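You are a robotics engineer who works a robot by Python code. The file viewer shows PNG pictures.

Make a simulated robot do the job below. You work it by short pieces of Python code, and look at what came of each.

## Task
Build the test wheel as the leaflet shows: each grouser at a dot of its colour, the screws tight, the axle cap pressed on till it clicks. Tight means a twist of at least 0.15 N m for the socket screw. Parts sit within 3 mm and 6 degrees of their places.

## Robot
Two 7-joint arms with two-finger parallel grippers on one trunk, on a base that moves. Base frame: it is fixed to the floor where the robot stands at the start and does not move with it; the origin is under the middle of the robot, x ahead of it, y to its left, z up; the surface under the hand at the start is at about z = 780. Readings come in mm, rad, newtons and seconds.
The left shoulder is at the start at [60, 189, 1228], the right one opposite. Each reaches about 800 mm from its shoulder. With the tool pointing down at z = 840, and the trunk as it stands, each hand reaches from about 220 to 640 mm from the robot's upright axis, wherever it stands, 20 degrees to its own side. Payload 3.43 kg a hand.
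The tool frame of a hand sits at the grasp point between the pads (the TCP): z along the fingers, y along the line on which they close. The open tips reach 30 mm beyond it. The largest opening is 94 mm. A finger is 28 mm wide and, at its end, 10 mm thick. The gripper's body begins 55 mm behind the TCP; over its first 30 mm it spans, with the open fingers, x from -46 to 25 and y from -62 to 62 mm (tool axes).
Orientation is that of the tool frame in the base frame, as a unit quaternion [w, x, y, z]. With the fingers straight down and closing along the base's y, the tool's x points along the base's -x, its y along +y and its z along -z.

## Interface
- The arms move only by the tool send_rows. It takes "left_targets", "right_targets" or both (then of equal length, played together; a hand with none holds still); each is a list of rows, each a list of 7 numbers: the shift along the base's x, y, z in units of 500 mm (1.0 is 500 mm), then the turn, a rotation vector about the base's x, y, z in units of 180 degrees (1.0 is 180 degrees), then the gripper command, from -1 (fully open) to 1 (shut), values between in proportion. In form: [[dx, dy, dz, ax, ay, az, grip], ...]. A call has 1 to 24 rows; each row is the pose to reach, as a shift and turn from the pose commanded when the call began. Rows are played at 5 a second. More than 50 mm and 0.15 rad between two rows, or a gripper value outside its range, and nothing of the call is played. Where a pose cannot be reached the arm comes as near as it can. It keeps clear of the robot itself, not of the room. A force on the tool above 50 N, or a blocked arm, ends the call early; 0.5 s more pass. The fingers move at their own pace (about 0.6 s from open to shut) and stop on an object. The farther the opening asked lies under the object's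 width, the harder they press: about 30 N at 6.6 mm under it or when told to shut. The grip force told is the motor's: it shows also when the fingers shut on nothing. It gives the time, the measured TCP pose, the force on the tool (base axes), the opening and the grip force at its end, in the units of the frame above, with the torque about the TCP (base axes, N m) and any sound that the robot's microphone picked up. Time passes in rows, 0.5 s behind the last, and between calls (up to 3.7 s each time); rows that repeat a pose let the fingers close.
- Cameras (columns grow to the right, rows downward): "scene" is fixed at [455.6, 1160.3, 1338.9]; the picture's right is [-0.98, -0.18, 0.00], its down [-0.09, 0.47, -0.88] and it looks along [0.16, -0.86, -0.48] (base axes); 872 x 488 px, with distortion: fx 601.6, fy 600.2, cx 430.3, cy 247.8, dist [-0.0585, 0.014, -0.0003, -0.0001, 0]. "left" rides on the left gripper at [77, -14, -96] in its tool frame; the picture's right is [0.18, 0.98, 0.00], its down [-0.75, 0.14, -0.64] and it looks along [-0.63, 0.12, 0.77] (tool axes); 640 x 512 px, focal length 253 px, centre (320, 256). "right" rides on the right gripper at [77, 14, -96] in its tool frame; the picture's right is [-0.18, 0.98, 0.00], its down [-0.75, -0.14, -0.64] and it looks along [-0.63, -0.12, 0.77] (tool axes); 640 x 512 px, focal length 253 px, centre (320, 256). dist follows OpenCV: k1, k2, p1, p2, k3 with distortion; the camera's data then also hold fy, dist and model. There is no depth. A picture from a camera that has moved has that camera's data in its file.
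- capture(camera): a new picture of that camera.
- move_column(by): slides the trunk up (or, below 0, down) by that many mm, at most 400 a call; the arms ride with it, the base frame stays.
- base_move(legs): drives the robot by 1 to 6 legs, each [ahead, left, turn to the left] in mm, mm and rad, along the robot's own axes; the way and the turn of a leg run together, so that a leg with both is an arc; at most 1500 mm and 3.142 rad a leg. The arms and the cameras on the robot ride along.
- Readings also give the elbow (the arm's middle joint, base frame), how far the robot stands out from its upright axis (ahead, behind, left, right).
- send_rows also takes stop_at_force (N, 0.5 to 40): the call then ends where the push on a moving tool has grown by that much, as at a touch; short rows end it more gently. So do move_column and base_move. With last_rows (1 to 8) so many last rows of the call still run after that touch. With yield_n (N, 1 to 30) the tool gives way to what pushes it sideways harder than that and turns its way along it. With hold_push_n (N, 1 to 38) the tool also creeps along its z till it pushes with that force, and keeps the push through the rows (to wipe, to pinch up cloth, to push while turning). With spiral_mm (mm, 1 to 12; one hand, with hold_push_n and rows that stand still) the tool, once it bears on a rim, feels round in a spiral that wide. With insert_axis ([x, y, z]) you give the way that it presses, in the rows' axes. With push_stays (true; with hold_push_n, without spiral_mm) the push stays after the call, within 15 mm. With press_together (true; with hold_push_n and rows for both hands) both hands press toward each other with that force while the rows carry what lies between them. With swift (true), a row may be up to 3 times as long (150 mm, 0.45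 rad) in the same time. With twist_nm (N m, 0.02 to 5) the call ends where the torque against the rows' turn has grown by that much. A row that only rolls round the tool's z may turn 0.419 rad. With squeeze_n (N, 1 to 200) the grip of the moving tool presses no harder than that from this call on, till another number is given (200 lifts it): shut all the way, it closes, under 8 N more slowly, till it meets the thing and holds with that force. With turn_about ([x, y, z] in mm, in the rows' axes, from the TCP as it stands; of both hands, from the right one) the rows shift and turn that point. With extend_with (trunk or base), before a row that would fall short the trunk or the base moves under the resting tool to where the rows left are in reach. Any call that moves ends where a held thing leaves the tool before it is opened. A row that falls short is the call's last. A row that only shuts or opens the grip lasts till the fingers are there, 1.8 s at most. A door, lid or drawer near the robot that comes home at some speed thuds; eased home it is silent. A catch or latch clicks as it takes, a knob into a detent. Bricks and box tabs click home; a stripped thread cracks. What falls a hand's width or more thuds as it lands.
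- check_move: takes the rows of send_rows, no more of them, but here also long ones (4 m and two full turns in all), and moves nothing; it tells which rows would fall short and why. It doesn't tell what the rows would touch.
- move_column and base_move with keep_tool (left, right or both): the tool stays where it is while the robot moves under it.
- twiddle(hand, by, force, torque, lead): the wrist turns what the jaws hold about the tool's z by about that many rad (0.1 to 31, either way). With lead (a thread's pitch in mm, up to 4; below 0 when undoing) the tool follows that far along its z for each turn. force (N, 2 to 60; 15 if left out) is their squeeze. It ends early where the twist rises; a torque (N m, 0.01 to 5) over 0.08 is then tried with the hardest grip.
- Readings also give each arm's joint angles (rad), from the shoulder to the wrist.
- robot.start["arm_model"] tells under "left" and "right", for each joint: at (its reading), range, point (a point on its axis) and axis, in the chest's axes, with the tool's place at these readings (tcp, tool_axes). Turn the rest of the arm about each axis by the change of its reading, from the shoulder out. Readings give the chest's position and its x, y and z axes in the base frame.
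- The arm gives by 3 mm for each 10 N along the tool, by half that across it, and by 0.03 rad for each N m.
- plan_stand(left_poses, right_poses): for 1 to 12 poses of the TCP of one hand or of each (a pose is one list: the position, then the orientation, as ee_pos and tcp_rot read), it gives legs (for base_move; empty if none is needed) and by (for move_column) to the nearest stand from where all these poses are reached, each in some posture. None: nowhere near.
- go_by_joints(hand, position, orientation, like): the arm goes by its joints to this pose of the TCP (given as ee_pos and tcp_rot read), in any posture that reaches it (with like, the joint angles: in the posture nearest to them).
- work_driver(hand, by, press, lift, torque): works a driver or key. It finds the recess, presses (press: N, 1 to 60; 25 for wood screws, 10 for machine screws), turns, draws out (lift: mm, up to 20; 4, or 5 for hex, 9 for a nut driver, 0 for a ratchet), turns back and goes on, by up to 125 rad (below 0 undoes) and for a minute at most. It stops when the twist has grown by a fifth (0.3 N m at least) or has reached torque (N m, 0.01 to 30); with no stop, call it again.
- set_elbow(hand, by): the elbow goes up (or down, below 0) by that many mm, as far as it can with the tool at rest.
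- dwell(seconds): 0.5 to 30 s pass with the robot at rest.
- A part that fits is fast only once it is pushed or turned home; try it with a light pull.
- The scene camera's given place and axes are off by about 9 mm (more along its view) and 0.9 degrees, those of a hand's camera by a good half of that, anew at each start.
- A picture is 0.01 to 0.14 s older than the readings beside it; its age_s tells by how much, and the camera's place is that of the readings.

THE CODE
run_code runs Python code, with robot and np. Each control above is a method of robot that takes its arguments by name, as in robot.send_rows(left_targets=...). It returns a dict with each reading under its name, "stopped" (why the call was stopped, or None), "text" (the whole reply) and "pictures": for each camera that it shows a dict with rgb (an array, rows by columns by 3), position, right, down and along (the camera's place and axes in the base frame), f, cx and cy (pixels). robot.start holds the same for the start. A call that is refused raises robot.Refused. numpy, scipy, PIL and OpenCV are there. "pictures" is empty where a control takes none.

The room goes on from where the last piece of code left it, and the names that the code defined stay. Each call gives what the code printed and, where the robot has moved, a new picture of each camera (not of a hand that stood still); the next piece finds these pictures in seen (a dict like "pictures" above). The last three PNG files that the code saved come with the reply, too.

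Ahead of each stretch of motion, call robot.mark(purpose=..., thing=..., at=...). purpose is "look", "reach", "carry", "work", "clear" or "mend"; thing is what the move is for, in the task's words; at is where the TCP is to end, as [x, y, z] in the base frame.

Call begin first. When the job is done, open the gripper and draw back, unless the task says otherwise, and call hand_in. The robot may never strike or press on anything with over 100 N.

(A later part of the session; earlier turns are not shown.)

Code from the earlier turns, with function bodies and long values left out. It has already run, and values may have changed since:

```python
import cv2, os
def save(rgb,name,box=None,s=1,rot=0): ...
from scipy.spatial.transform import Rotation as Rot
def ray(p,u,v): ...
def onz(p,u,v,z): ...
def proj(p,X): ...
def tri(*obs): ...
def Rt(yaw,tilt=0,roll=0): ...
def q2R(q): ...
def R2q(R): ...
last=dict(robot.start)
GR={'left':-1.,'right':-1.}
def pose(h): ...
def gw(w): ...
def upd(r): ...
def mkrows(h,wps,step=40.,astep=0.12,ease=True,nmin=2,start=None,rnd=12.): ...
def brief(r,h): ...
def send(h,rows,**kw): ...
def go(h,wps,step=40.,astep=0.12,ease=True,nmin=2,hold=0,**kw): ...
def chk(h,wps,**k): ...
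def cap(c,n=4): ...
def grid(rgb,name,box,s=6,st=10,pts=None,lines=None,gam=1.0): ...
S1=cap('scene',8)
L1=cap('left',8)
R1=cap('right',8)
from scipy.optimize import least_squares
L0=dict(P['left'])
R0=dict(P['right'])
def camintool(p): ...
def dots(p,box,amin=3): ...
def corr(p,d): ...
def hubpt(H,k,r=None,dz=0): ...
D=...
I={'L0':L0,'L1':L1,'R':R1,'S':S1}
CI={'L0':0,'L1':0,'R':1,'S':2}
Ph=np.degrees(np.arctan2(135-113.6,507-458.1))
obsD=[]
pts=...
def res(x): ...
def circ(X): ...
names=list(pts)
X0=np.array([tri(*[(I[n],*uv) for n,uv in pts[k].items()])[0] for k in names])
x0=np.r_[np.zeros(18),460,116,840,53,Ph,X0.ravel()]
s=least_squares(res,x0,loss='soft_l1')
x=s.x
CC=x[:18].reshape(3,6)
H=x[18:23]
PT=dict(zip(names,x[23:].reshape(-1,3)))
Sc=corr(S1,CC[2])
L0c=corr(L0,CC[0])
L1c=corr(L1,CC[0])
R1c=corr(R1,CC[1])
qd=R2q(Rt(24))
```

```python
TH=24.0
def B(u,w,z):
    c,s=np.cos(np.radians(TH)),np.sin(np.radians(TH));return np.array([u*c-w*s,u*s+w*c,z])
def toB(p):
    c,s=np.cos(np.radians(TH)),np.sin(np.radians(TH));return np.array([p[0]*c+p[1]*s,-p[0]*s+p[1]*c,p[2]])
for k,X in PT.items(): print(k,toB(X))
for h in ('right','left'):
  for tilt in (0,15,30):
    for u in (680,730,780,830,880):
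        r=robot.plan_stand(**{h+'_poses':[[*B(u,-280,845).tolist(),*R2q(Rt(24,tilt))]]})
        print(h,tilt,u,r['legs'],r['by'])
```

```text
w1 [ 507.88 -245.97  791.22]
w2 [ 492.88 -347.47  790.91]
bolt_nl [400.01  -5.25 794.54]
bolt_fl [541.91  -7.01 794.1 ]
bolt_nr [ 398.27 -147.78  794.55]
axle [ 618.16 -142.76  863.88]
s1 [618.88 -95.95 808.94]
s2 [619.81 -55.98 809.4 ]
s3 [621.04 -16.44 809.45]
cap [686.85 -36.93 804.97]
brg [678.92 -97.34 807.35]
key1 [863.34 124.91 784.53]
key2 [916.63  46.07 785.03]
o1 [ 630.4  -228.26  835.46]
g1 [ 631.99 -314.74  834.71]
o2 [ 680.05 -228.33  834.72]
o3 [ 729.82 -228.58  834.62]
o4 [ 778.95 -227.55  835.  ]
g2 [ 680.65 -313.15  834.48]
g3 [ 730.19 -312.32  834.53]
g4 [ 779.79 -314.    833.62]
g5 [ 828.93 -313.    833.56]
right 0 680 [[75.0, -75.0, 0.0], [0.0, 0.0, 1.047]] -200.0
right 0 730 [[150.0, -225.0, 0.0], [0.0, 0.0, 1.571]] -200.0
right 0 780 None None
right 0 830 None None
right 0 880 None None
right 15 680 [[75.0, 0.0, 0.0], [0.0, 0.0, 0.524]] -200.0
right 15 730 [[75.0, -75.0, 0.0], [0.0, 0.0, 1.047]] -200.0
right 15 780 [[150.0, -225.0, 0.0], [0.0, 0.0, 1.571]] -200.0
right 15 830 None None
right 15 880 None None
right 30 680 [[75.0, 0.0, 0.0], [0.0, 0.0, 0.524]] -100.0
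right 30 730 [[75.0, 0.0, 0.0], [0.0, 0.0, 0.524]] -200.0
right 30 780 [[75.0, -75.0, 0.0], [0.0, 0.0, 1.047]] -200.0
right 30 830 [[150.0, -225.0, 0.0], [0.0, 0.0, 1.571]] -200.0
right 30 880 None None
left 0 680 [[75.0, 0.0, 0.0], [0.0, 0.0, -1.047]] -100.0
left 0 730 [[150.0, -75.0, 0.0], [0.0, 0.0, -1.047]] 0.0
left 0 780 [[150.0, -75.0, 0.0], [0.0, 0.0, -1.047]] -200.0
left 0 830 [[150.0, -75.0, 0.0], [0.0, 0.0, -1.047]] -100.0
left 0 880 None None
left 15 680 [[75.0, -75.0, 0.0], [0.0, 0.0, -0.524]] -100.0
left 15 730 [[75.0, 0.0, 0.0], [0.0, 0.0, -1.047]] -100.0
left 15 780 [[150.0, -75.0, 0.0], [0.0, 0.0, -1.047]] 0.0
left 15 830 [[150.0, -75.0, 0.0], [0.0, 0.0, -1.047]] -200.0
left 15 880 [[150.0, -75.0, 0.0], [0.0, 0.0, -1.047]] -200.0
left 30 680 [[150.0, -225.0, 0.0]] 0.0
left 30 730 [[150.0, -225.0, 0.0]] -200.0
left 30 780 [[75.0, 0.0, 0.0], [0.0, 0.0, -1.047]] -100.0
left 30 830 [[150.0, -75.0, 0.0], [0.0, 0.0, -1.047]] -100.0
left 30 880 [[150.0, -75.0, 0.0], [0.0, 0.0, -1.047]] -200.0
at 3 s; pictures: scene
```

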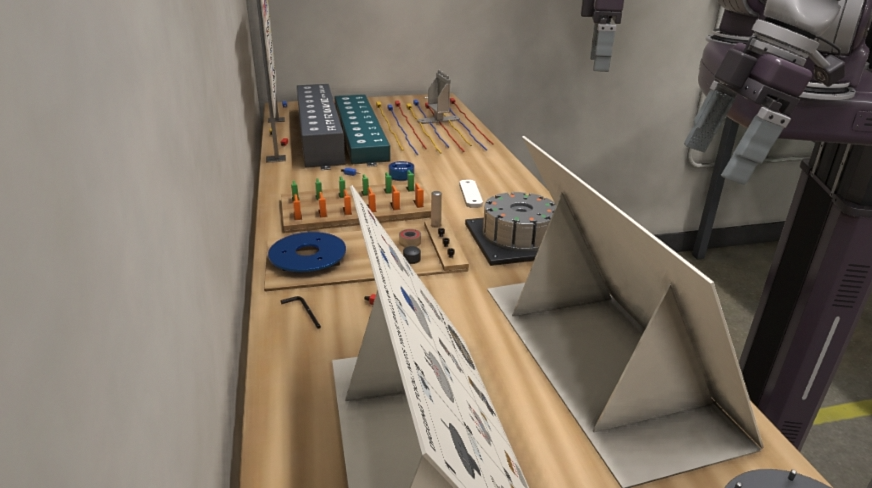

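```python
def chkposes(h,poses,verbose=True):
    p0,R0_=pose(h);rows=[];
    for p,R in poses:
        rows.append([*((np.array(p)-p0)/500).tolist(),*(Rot.from_matrix(R@R0_.T).as_rotvec()/np.pi).tolist(),GR[h]])
    r=robot.check_move(**{h+'_targets':rows});return r['text']
ub,wb=135,-385
def V(u,w,z): return np.array([w-wb,-(u-ub),z])
def RV(camdir,tilt_u=0,tilt_w=0):
    # camdir: bench-frame direction of tool x; tilt_u leans tool z toward +u
    R=Rot.from_euler('y',-tilt_u,degrees=True).as_matrix()@Rot.from_euler('x',tilt_w,degrees=True).as_matrix()@Rt(camdir-180)
    return Rot.from_euler('z',-90,degrees=True).as_matrix()@R
pre=[(V(500,-200,1000),RV(180+45))]
for k in range(12):
    a=30*k;u=470+85*np.cos(np.radians(a));w=-77+85*np.sin(np.radians(a))
    cd=a+180 if k in (9,10,11,0,1,2,3) else a
    mid=[(V(500,-200,1000),RV(180))] if np.cos(np.radians(cd-270))<0.3 else []
    print(k,chkposes('right',pre+mid+[(V(u,w,930),RV(cd)),(V(u,w,862),RV(cd))]))
for w in (-255,-335):
  for u in (828,878):
    for t in (0,2,4):
        print(w,u,t,chkposes('right',pre+[(V(600,w,950),RV(180)),(V(u-5,w,890),RV(90,t)),(V(u,w,848),RV(90,t))]))
grid(R1['rgb'],'a.png',(150,0,520,240),4.5,gam=0.6)
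```

```text
0 every row is in reach
1 every row is in reach
2 every row is in reach
3 every row is in reach
4 every row is in reach
5 every row is in reach
6 every row is in reach
7 every row is in reach
8 every row is in reach
9 every row is in reach
10 every row is in reach
11 every row is in reach
-255 828 0 every row is in reach
-255 828 2 right hand would fall short: row 3, 4 (row 3: joint 7 at its end (1 is at the shoulder); short by 69.0 mm and 1.396 rad; another posture of the arm reaches the last pose; with extend_with the robot looks for a place from which the rows are in reach)
-255 828 4 right hand would fall short: row 3, 4 (row 3: joint 3, 7 at its end (1 is at the shoulder); short by 66.0 mm and 1.292 rad; another posture of the arm reaches the last pose; with extend_with the robot looks for a place from which the rows are in reach)
-255 878 0 every row is in reach
-255 878 2 right hand would fall short: row 3, 4 (row 3: joint 7 at its end (1 is at the shoulder); short by 88.0 mm and 1.466 rad; another posture of the arm reaches the last pose; with extend_with the robot looks for a place from which the rows are in reach)
-255 878 4 right hand would fall short: row 3, 4 (row 3: joint 7 at its end (1 is at the shoulder); short by 84.0 mm and 1.414 rad; another posture of the arm reaches the last pose; with extend_with the robot looks for a place from which the rows are in reach)
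-335 828 0 every row is in reach
-335 828 2 right hand would fall short: row 3, 4 (row 3: joint 7 at its end (1 is at the shoulder); short by 79.0 mm and 1.606 rad; another posture of the arm reaches the last pose; with extend_with the robot looks for a place from which the rows are in reach)
-335 828 4 right hand would fall short: row 3, 4 (row 3: joint 7 at its end (1 is at the shoulder); short by 77.0 mm and 1.553 rad; another posture of the arm reaches the last pose; with extend_with the robot looks for a place from which the rows are in reach)
-335 878 0 every row is in reach
-335 878 2 right hand would fall short: row 3, 4 (row 3: joint 7 at its end (1 is at the shoulder); short by 99.0 mm and 1.658 rad; another posture of the arm reaches the last pose; with extend_with the robot looks for a place from which the rows are in reach)
-335 878 4 right hand would fall short: row 3, 4 (row 3: joint 7 at its end (1 is at the shoulder); short by 94.0 mm and 1.571 rad; another posture of the arm reaches the last pose; with extend_with the robot looks for a place from which the rows are in reach)
at 3 s; pictures: scene, a.png
```

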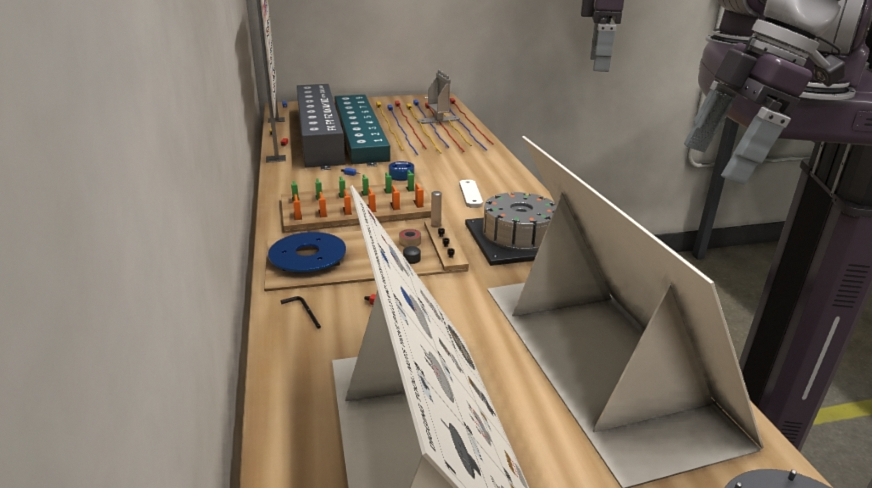

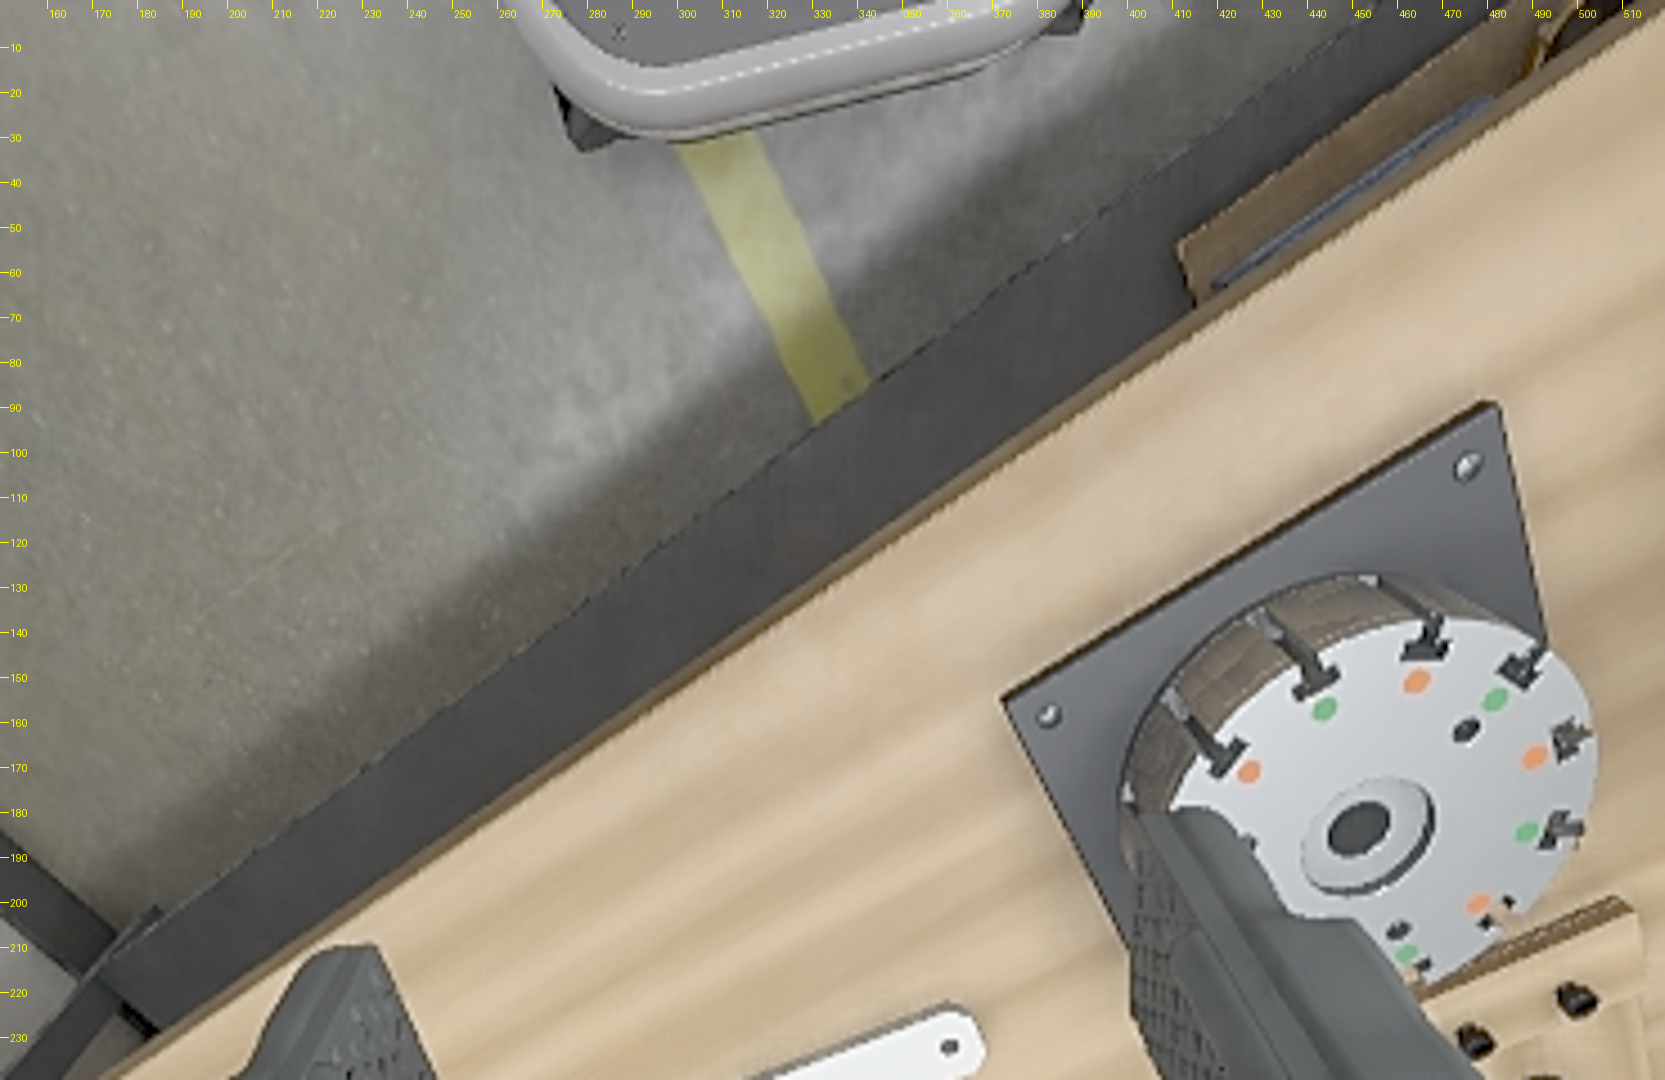

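```python
ft=onz(R1c,184,201,0);print('foot',toB(ft))
for z in (100,150,200,250,300):
    print(z,[toB(onz(R1c,u,v,z)).round(0).tolist() for u,v in [(173.5,212),(230,171),(330,95),(400,42),(455,1)]])
for z in (100,200,250,300):
    print(z,[onz(R1c,u,v,z).round(0).tolist() for u,v in [(263.5,0),(272,17),(279,33),(300,31),(340,21),(366,15),(389,7)]])
print([toB(onz(R1c,u,v,780)).round(0).tolist() for u,v in [(180,235),(300,151),(400,82),(480,27),(55,325)]])
print('leaflet',toB(tri((Sc,523,137),(L0c,263,238))[0]),toB(onz(L1c,145,25.5,780)),toB(onz(L1c,513,0,780)),toB(onz(Sc,488,288,780)), toB(onz(R1c,548.5,174,780)),toB(onz(R1c,531,63,780)))
print('leaf2',toB(onz(Sc,332,360,780)), toB(tri((Sc,351,185),(L1c,288,277))[0]))
print('wall',[toB(onz(R1c,u,v,0)).round(0).tolist() for u,v in [(170,206),(0,58)]])
```

```text
foot [  349.27 -1101.33     0.  ]
100 [[348.0, -1117.0, 100.0], [359.0, -728.0, 100.0], [365.0, -203.0, 100.0], [369.0, 72.0, 100.0], [373.0, 251.0, 100.0]]
150 [[343.0, -1074.0, 150.0], [353.0, -702.0, 150.0], [359.0, -201.0, 150.0], [362.0, 62.0, 150.0], [366.0, 233.0, 150.0]]
200 [[337.0, -1030.0, 200.0], [347.0, -676.0, 200.0], [352.0, -198.0, 200.0], [356.0, 52.0, 200.0], [359.0, 215.0, 200.0]]
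250 [[331.0, -987.0, 250.0], [341.0, -650.0, 250.0], [346.0, -196.0, 250.0], [349.0, 42.0, 250.0], [352.0, 197.0, 250.0]]
300 [[326.0, -943.0, 300.0], [335.0, -624.0, 300.0], [340.0, -194.0, 300.0], [343.0, 32.0, 300.0], [346.0, 179.0, 300.0]]
100 [[133.0, -202.0, 100.0], [175.0, -188.0, 100.0], [216.0, -176.0, 100.0], [223.0, -107.0, 100.0], [222.0, 25.0, 100.0], [222.0, 108.0, 100.0], [216.0, 180.0, 100.0]]
200 [[145.0, -189.0, 200.0], [183.0, -175.0, 200.0], [220.0, -165.0, 200.0], [227.0, -102.0, 200.0], [226.0, 18.0, 200.0], [226.0, 94.0, 200.0], [221.0, 159.0, 200.0]]
250 [[151.0, -182.0, 250.0], [187.0, -169.0, 250.0], [222.0, -159.0, 250.0], [229.0, -99.0, 250.0], [228.0, 15.0, 250.0], [228.0, 87.0, 250.0], [223.0, 149.0, 250.0]]
300 [[157.0, -175.0, 300.0], [191.0, -163.0, 300.0], [225.0, -153.0, 300.0], [231.0, -97.0, 300.0], [230.0, 12.0, 300.0], [230.0, 80.0, 300.0], [225.0, 139.0, 300.0]]
[[313.0, -561.0, 780.0], [317.0, -255.0, 780.0], [320.0, -82.0, 780.0], [322.0, 24.0, 780.0], [311.0, -1127.0, 780.0]]
leaflet [ 543.86   74.76 1043.34] [397.08  63.27 780.  ] [377.72 488.97 780.  ] [579.29  70.22 780.  ] [589.06  80.33 780.  ] [398.81  72.82 780.  ]
leaf2 [851.16 199.97 780.  ] [787.62 188.46 979.  ]
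wall [[326.0, -1188.0, 0.0], [-416.0, -1174.0, 0.0]]
at 3 s; pictures: none, as the robot has not moved
```

```python
TH=23.35
def arc(d,th):
    k=(th/2)/np.sin(th/2) if abs(th)>1e-6 else 1
    c,s=np.cos(-th/2),np.sin(-th/2);return k*np.array([c*d[0]-s*d[1],s*d[0]+c*d[1]])
tgt=B(95,-385,0)[:2];th=np.radians(TH+90);v=arc(tgt,th);print(tgt,v,th)
p=np.zeros(2);N=200
for i in range(N):
    a=th*(i+.5)/N;p=p+np.array([np.cos(a)*v[0]-np.sin(a)*v[1],np.sin(a)*v[0]+np.cos(a)*v[1]])/N
    if i%14==0 or i==N-1:
        Rr=np.array([[np.cos(a),-np.sin(a)],[np.sin(a),np.cos(a)]])
        cs=[toB([*(p+Rr@np.array(c)),0])[0] for c in [(232,-195),(232,195),(-232,-195),(-232,195)]]
        print(i,toB([*p,0])[:2].round(0),round(max(cs)),'lh',toB([*(p+Rr@np.array([230,431])),0])[:2].round(0),'rh',toB([*(p+Rr@np.array([345,-63])),0])[:2].round(0))
for k,X in PT.items(): print(k,toB(X))
print(toB(H[:3]))
```

```text
[ 239.81 -315.82] [-156.42 -442.61] 1.9783307071355725
0 [-2. -2.] 288 lh [379. 305.] rh [ 291. -195.]
14 [-22. -28.] 253 lh [313. 329.] rh [ 295. -178.]
28 [-39. -56.] 216 lh [244. 343.] rh [ 296. -162.]
42 [-51. -86.] 183 lh [173. 348.] rh [ 295. -145.]
56 [ -59. -118.] 200 lh [103. 343.] rh [ 291. -128.]
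70 [ -63. -151.] 215 lh [ 34. 328.] rh [ 286. -112.]
84 [ -62. -183.] 230 lh [-32. 304.] rh [278. -97.]
98 [ -57. -216.] 244 lh [-94. 271.] rh [268. -84.]
112 [ -47. -247.] 256 lh [-151.  230.] rh [256. -72.]
126 [ -33. -277.] 267 lh [-202.  181.] rh [243. -61.]
140 [ -15. -304.] 276 lh [-246.  126.] rh [229. -52.]
154 [   6. -329.] 283 lh [-282.   65.] rh [213. -46.]
168 [  31. -351.] 288 lh [-309.    0.] rh [197. -42.]
182 [  59. -369.] 291 lh [-326.  -68.] rh [180. -40.]
196 [  88. -383.] 291 lh [-334. -138.] rh [163. -40.]
199 [  95. -385.] 291 lh [-335. -153.] rh [160. -40.]
w1 [ 510.64 -240.19  791.22]
w2 [ 496.79 -341.86  790.91]
bolt_nl [400.05  -0.71 794.54]
bolt_fl [541.95  -0.87 794.1 ]
bolt_nr [ 399.92 -143.25  794.55]
axle [ 619.74 -135.74  863.88]
s1 [619.93 -88.93 808.94]
s2 [620.41 -48.95 809.4 ]
s3 [621.18  -9.4  809.45]
cap [687.22 -29.14 804.97]
brg [679.98 -89.63 807.35]
key1 [861.86 134.7  784.53]
key2 [916.04  56.47 785.03]
o1 [ 632.95 -221.09  835.46]
g1 [ 635.52 -307.55  834.71]
o2 [ 682.59 -220.6   834.72]
o3 [ 732.37 -220.28  834.62]
o4 [ 781.48 -218.69  835.  ]
g2 [ 684.16 -305.41  834.48]
g3 [ 733.69 -304.02  834.53]
g4 [ 783.3  -305.13  833.62]
g5 [ 832.43 -303.57  833.56]
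[471.44 -72.17 851.82]
at 3 s; pictures: none, as the robot has not moved
```

```python
tgt=B(100,-380,0)[:2];v=arc(tgt,th)
pe=np.r_[tgt,0]+Rot.from_euler('z',th).apply([345,-63,1111])
robot.mark(purpose="reach",thing="axle",at=pe.tolist())
r=upd(robot.base_move(legs=[[float(v[0]),float(v[1]),float(th)]]));print(r['text'])
R2=cap('right');L2=cap('left');S2=cap('scene')
print(toB([*last['robot x, y, heading'][:2],0]),np.degrees(last['robot x, y, heading'][2])-TH)
grid(R2['rgb'],'a.png',(0,0,640,330),2.8,st=20,gam=0.7)
```

```text
time_s: 7.7
left_ee_pos: [-246.5, -263.2, 1104.0]
left_tcp_rot: [-0.073, 0.877, -0.454, -0.139]
left_wrist_force: [-0.5, 1.4, 0.3]
left_ft_torque: [-0.01, 0.01, 0.0]
left_width: 94.1
left_grasp_force: 0.1
left_joint angles: [1.133, -0.122, 0.583, 2.135, 0.641, 0.428, -1.48]
left_elbow: [-40.4, -323.6, 1512.3]
right_ee_pos: [168.6, 32.5, 1113.2]
right_tcp_rot: [0.0, 0.831, -0.556, 0.001]
right_wrist_force: [0.2, -0.2, 0.0]
right_ft_torque: [0.01, 0.0, 0.01]
right_width: 94.0
right_grasp_force: 0.1
right_joint angles: [-0.414, 0.147, 0.286, 2.073, 0.0, 0.635, 0.414]
right_elbow: [304.1, -95.9, 1516.1]
trunk travel left (down, up): [-800.0, 190.0]
robot x, y, heading: [239.7, -312.8, 1.962]
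stands out: [397.0, 264.0, 495.0, 275.0]
chest position: [239.4, -310.7, 1227.0]
chest axes: [[-0.3822, 0.9241, -0.0005], [-0.9241, -0.3822, -0.0003], [-0.0004, 0.0004, 1.0]]
cut short: leg 1
[  96.09 -382.19    0.  ] 89.06431940466751
at 8 s; pictures: scene, right, left, a.png
```

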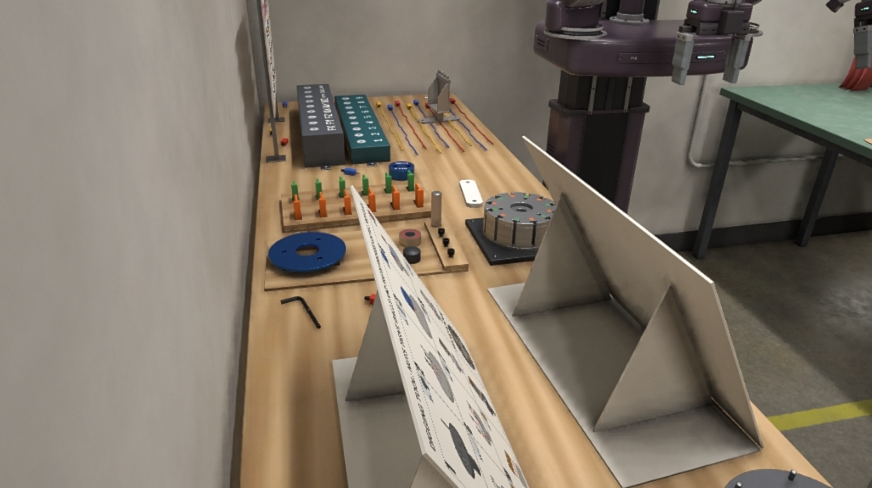

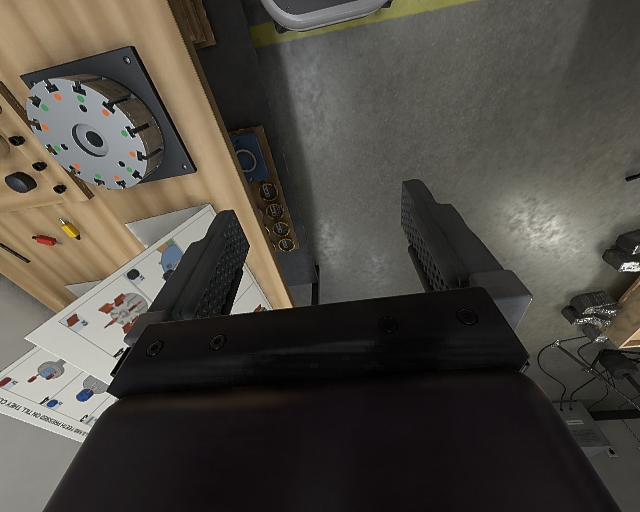

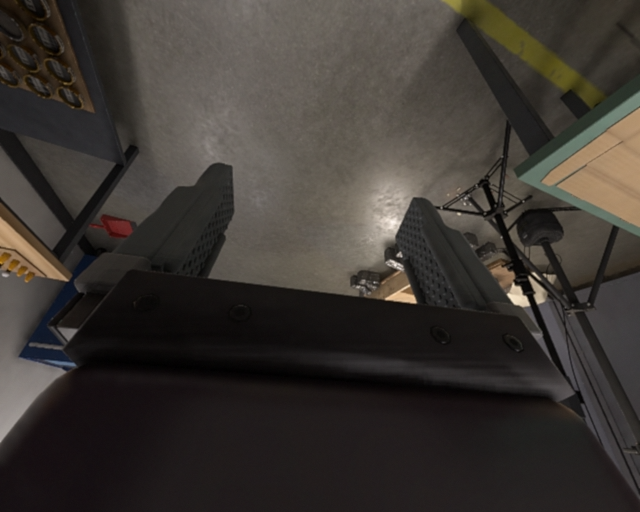

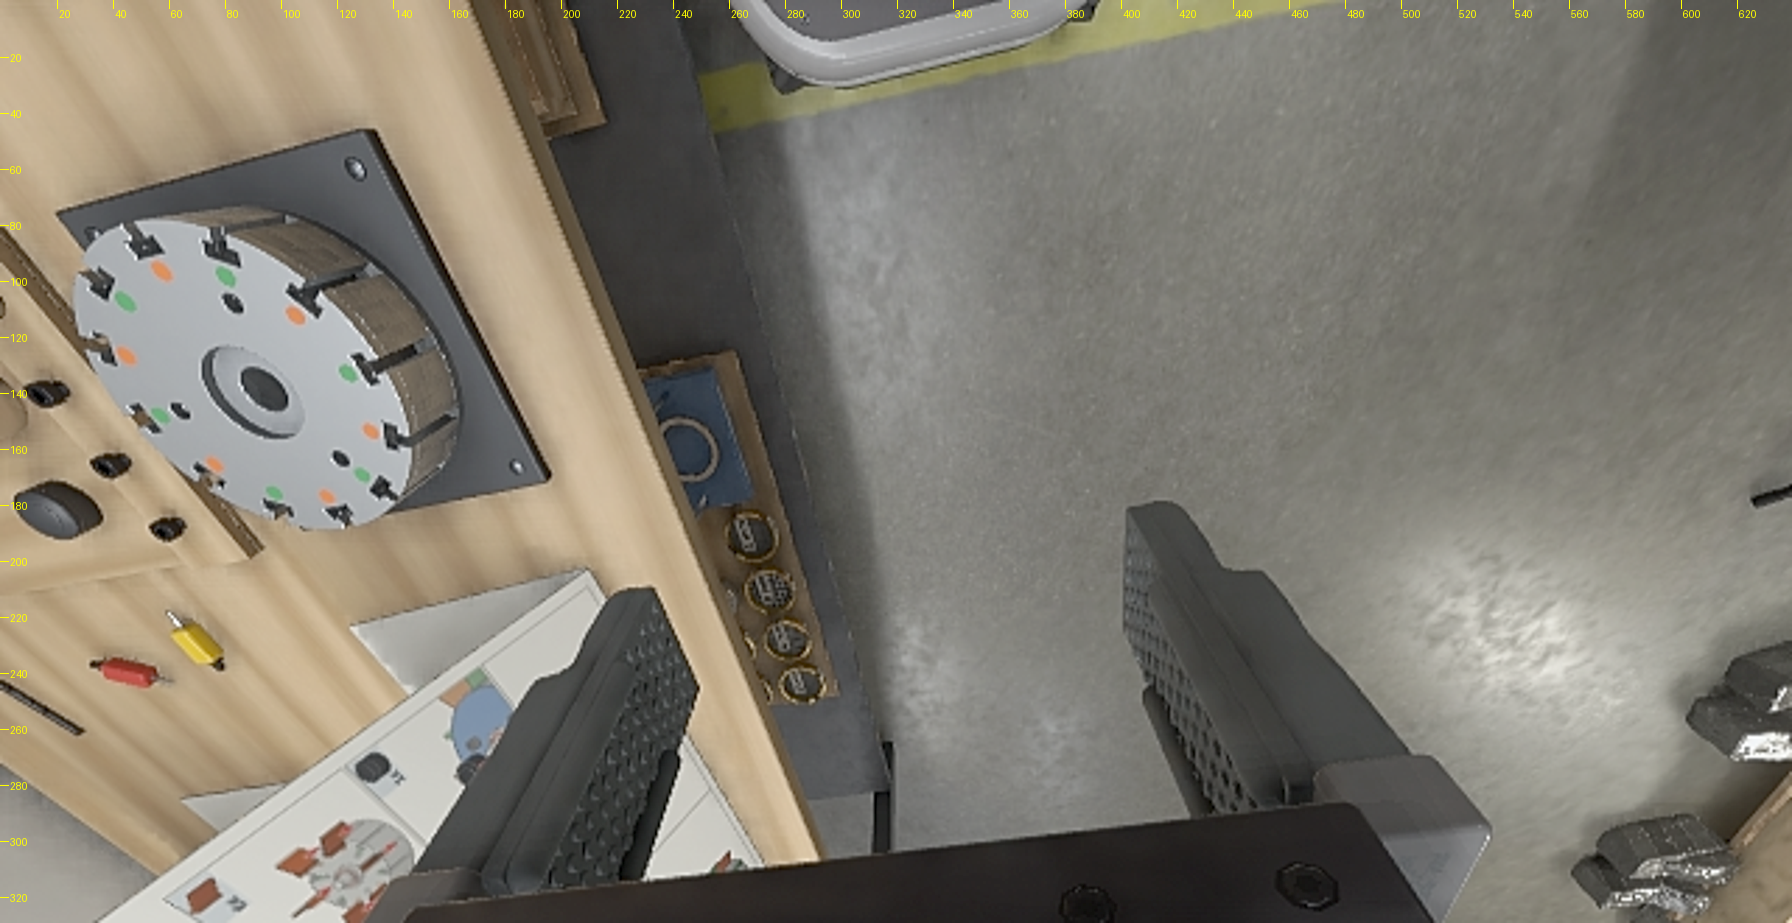

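```python
print(r['stopped'],r.get('cut short'))
R2c=corr(R2,CC[1])
for z in (100,150,200,250):
    print(z,[toB(onz(R2c,u,v,z)).round(0).tolist() for u,v in [(243,10),(255,48),(288,160),(316,270)]],'base',[toB(onz(R2c,u,v,z)).round(0).tolist() for u,v in [(264.5,0),(272,17),(279,33)]])
print([toB(onz(R2c,u,v,780)).round(0).tolist() for u,v in [(168,0),(215,120),(290,300)]])
X=np.array([onz(R2c,u,v,H[2]) for c,u,v,n in dots(R2,(35,85,142,182))]);print(len(X),circ(X))
grid(R2['rgb'],'a.png',(160,0,420,140),6,st=10,gam=0.6)
grid(S2['rgb'],'b.png',(500,0,872,280),4,st=20,gam=0.7)
qd=R2q(Rt(TH-90))
for u in (800,840,860,880,900):
    rr=robot.plan_stand(right_poses=[[*B(u,-325,848).tolist(),*qd]]);print(u,rr['legs'],rr['by'])
```

```text
None leg 1
100 [[370.0, -244.0, 100.0], [365.0, -149.0, 100.0], [356.0, 235.0, 100.0], [365.0, 896.0, 100.0]] base [[296.0, -252.0, 100.0], [285.0, -211.0, 100.0], [275.0, -170.0, 100.0]]
150 [[360.0, -238.0, 150.0], [356.0, -147.0, 150.0], [346.0, 219.0, 150.0], [355.0, 850.0, 150.0]] base [[290.0, -246.0, 150.0], [279.0, -207.0, 150.0], [269.0, -168.0, 150.0]]
200 [[350.0, -232.0, 200.0], [346.0, -146.0, 200.0], [337.0, 204.0, 200.0], [345.0, 804.0, 200.0]] base [[283.0, -240.0, 200.0], [273.0, -203.0, 200.0], [263.0, -165.0, 200.0]]
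250 [[340.0, -226.0, 250.0], [336.0, -144.0, 250.0], [327.0, 188.0, 250.0], [335.0, 759.0, 250.0]] base [[276.0, -234.0, 250.0], [267.0, -198.0, 250.0], [257.0, -163.0, 250.0]]
[[319.0, -190.0, 780.0], [321.0, -59.0, 780.0], [318.0, 367.0, 780.0]]
12 (array([459.26, 115.11]), np.float64(51.17016985410395), np.float64(0.07802546616323931))
800 [] -100.0
840 [] -100.0
860 None None
880 None None
900 None None
at 8 s; pictures: scene, a.png, b.png
```

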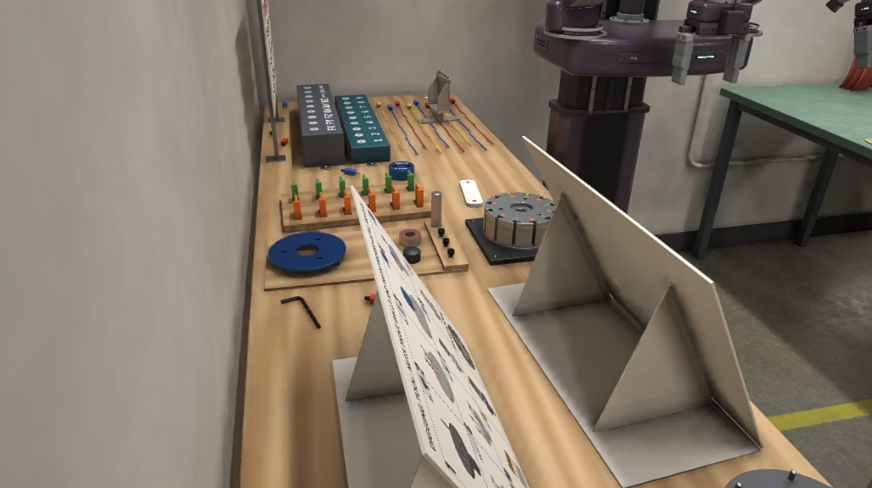

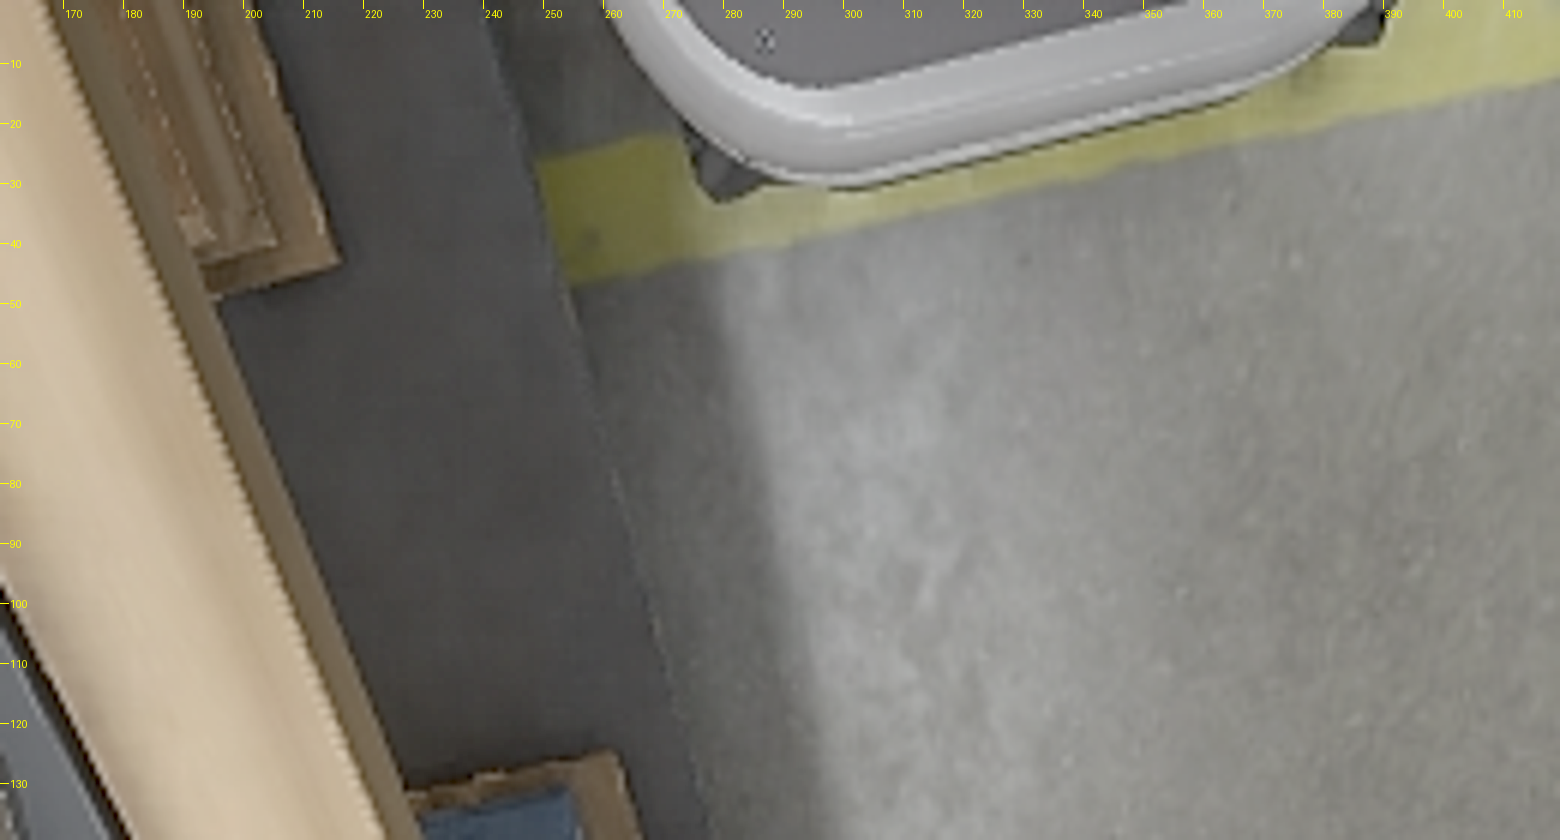

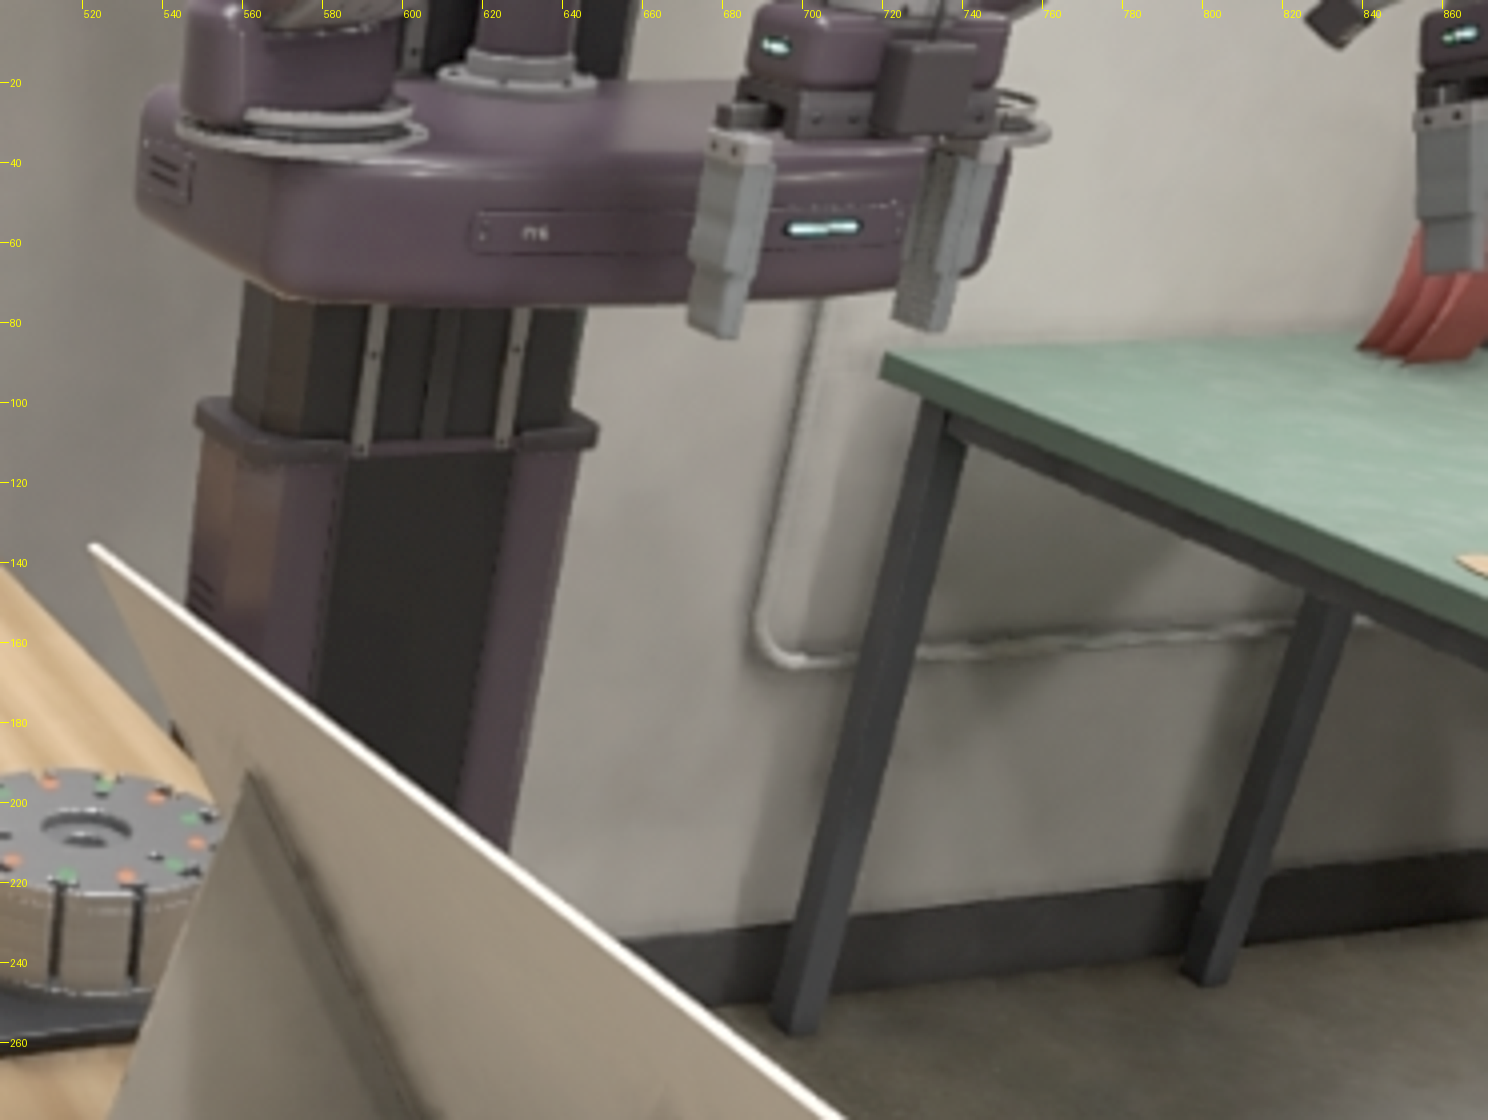

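```python
r=upd(robot.base_move(legs=[[0.0,-38.0,0.014]]));print(r['text'])
R3=cap('right')
print(toB([*last['robot x, y, heading'][:2],0]),np.degrees(last['robot x, y, heading'][2])-TH)
R3c=corr(R3,CC[1])
X=np.array([onz(R3c,u,v,H[2]) for c,u,v,n in dots(R3,(60,70,175,182))]);print(len(X),circ(X))
grid(R3['rgb'],'a.png',(0,0,320,260),5,st=10,gam=0.7)
```

```text
time_s: 9.1
left_ee_pos: [-210.3, -253.9, 1106.2]
left_tcp_rot: [-0.072, 0.88, -0.448, -0.14]
left_wrist_force: [-0.7, 0.6, -0.4]
left_ft_torque: [0.02, 0.0, 0.0]
left_width: 94.1
left_grasp_force: 0.1
left_joint angles: [1.131, -0.122, 0.583, 2.136, 0.639, 0.426, -1.478]
left_elbow: [-6.3, -313.3, 1512.9]
right_ee_pos: [200.3, 46.4, 1111.5]
right_tcp_rot: [0.001, 0.835, -0.55, 0.0]
right_wrist_force: [-0.1, -0.5, 0.5]
right_ft_torque: [0.0, -0.02, -0.01]
right_width: 94.0
right_grasp_force: 0.1
right_joint angles: [-0.412, 0.147, 0.286, 2.075, 0.0, 0.634, 0.412]
right_elbow: [336.8, -84.1, 1517.1]
trunk travel left (down, up): [-800.0, 190.0]
robot x, y, heading: [278.1, -296.3, 1.978]
stands out: [397.0, 264.0, 493.0, 277.0]
chest position: [275.9, -295.1, 1228.0]
chest axes: [[-0.3956, 0.9184, -0.0004], [-0.9184, -0.3956, 0.0014], [0.0011, 0.0009, 1.0]]
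[ 137.89 -382.26    0.  ] 89.98105187687682
12 (array([459.13, 114.87]), np.float64(51.140178601934345), np.float64(0.04299423285908475))
at 9 s; pictures: scene, right, left, a.png
```

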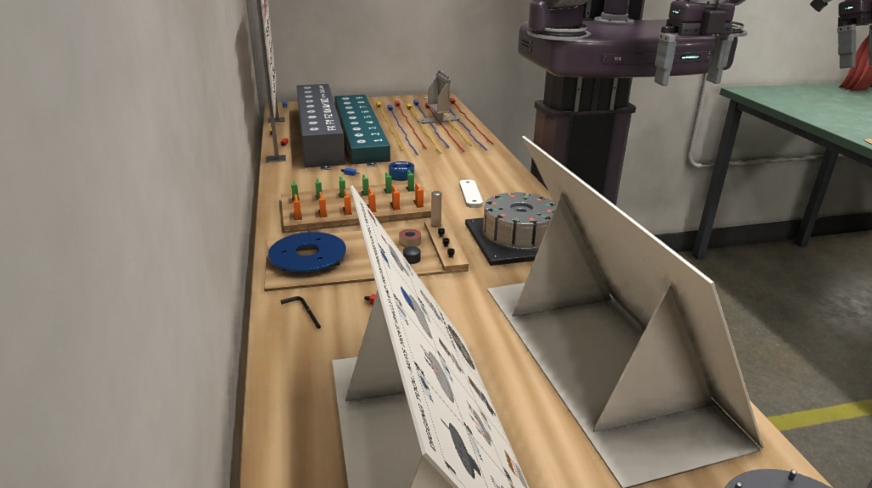

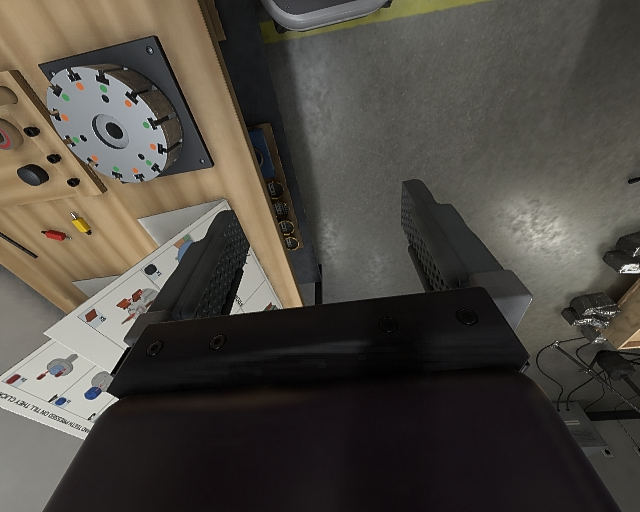

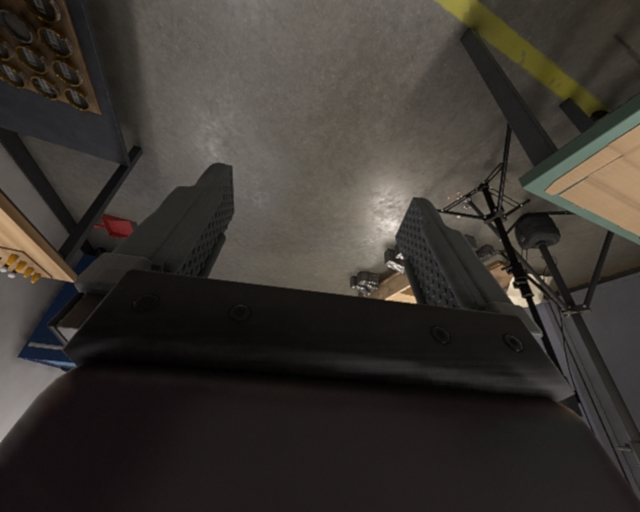

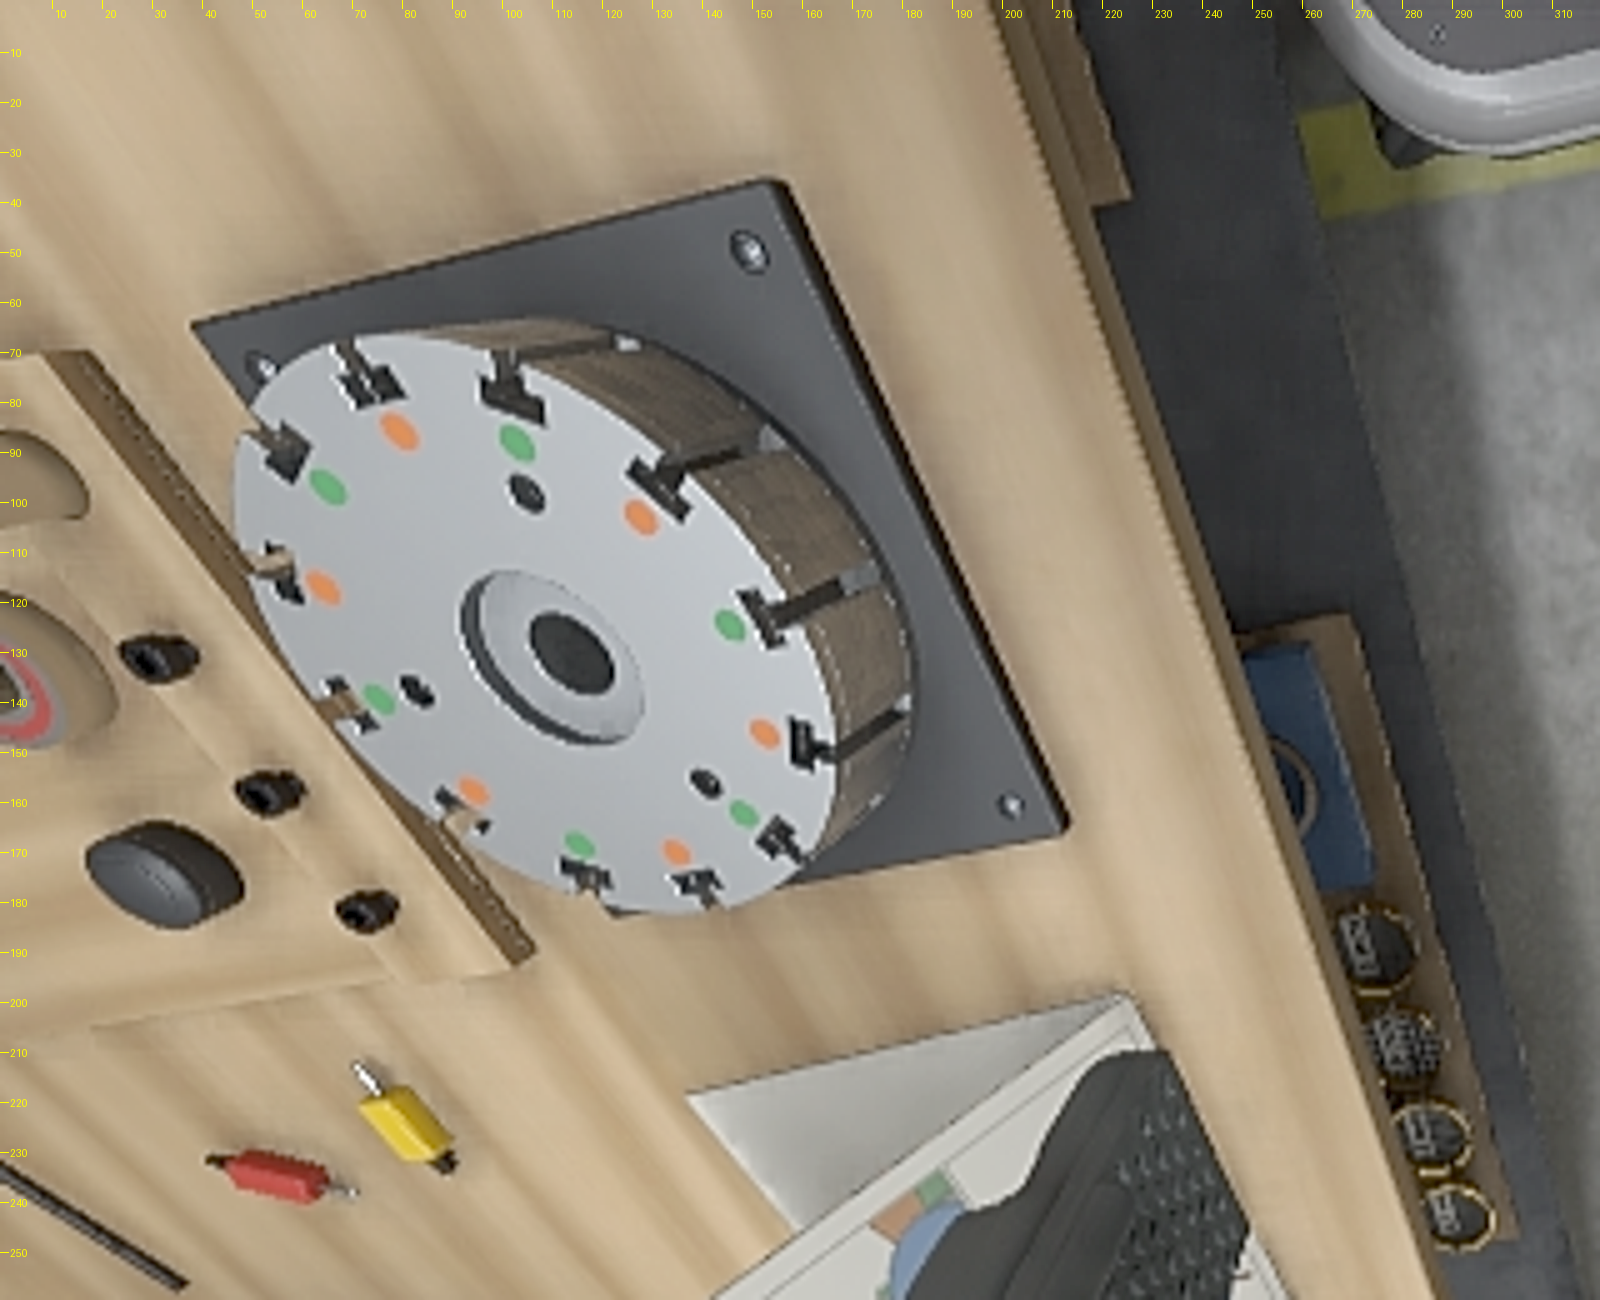

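```python
for p in (R0,R1,R2,R3): print(p['position'],p['tp'],np.round(p['along'],4).tolist(),np.round(p['right'],4).tolist(),camintool(p)[0])
r=robot.capture(camera='right');print(r.keys());print(r['text'])
for i in range(3):
    r=robot.capture(camera='right');p=r['pictures']['right'];print(p['position'],r.get('right_ee_pos'),p['age_s'])
print(seen['right']['position'],seen['right']['along'])
print(os.listdir('.'))
```

```text
[ 268.2  -50.7 1208.2] [ 344.9  -63.4 1111.4] [0.6305, -0.1195, -0.767] [0.1844, 0.9829, -0.0015] [ 76.89  12.89 -96.62]
[ 267.9  -50.5 1208. ] [ 344.6  -63.3 1111.3] [0.6301, -0.1201, -0.7672] [0.1844, 0.9829, -0.0025] [ 76.89  12.8  -96.55]
[ 182.4  -44.6 1208.4] [ 168.6   32.5 1113.2] [-0.1299, 0.6262, -0.7688] [-0.9785, -0.2063, -0.0026] [ 76.69  16.55 -95.09]
[ 215.6  -30.7 1208.5] [ 200.3   46.4 1111.5] [-0.141, 0.6256, -0.7673] [-0.976, -0.2182, 0.0015] [ 76.98  16.55 -96.89]
dict_keys(['stopped', 'text', 'taken', 'pictures'])
taken
[ 215.6  -30.7 1208.5] None 0.027
[ 215.6  -30.7 1208.5] None 0.027
[ 215.6  -30.7 1208.5] None 0.027
[ 215.6  -30.7 1208.5] [-0.14  0.63 -0.77]
['now.json', '.link', '.new', 'a.png', '.mark', 'c.png', '.shown', 'printed.txt', 'pics', 'b.png']
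at 9 s; pictures: none, as the robot has not moved
```

```python
a_=np.radians(10.63);e_=np.radians(40)
rr=np.array([-np.sin(a_),np.cos(a_),0]);al=np.array([-np.sin(e_)*np.cos(a_),-np.sin(e_)*np.sin(a_),np.cos(e_)]);dn=np.cross(al,rr)
CT={'position':np.array([77.,14,-96]),'right':rr,'down':dn,'along':al,'f':253.3,'cx':320.,'cy':256.}
print(dn)
fp=[(14,-47,30),(-14,-47,30),(14,47,30),(-14,47,30),(14,-57,30),(14,57,30)]
print(proj(CT,fp));print(proj(corr(CT,CC[1]),fp))
mix=((R3['rgb'].astype(float)+R1['rgb'])/2).astype(np.uint8)
grid(R1['rgb'],'a.png',(150,195,270,330),10,pts=proj(CT,fp),gam=0.55)
grid(R3['rgb'],'b.png',(385,165,515,310),10,pts=proj(CT,fp),gam=0.55)
```

```text
[-0.75 -0.14 -0.64]
[[234.72 212.  ]
 [252.19 249.94]
 [404.28 182.88]
 [403.06 227.07]
 [218.22 214.83]
 [424.01 179.49]]
[[230.1  213.6 ]
 [247.41 250.97]
 [396.81 186.75]
 [395.93 229.77]
 [213.75 216.23]
 [416.06 183.65]]
at 9 s; pictures: a.png, b.png
```

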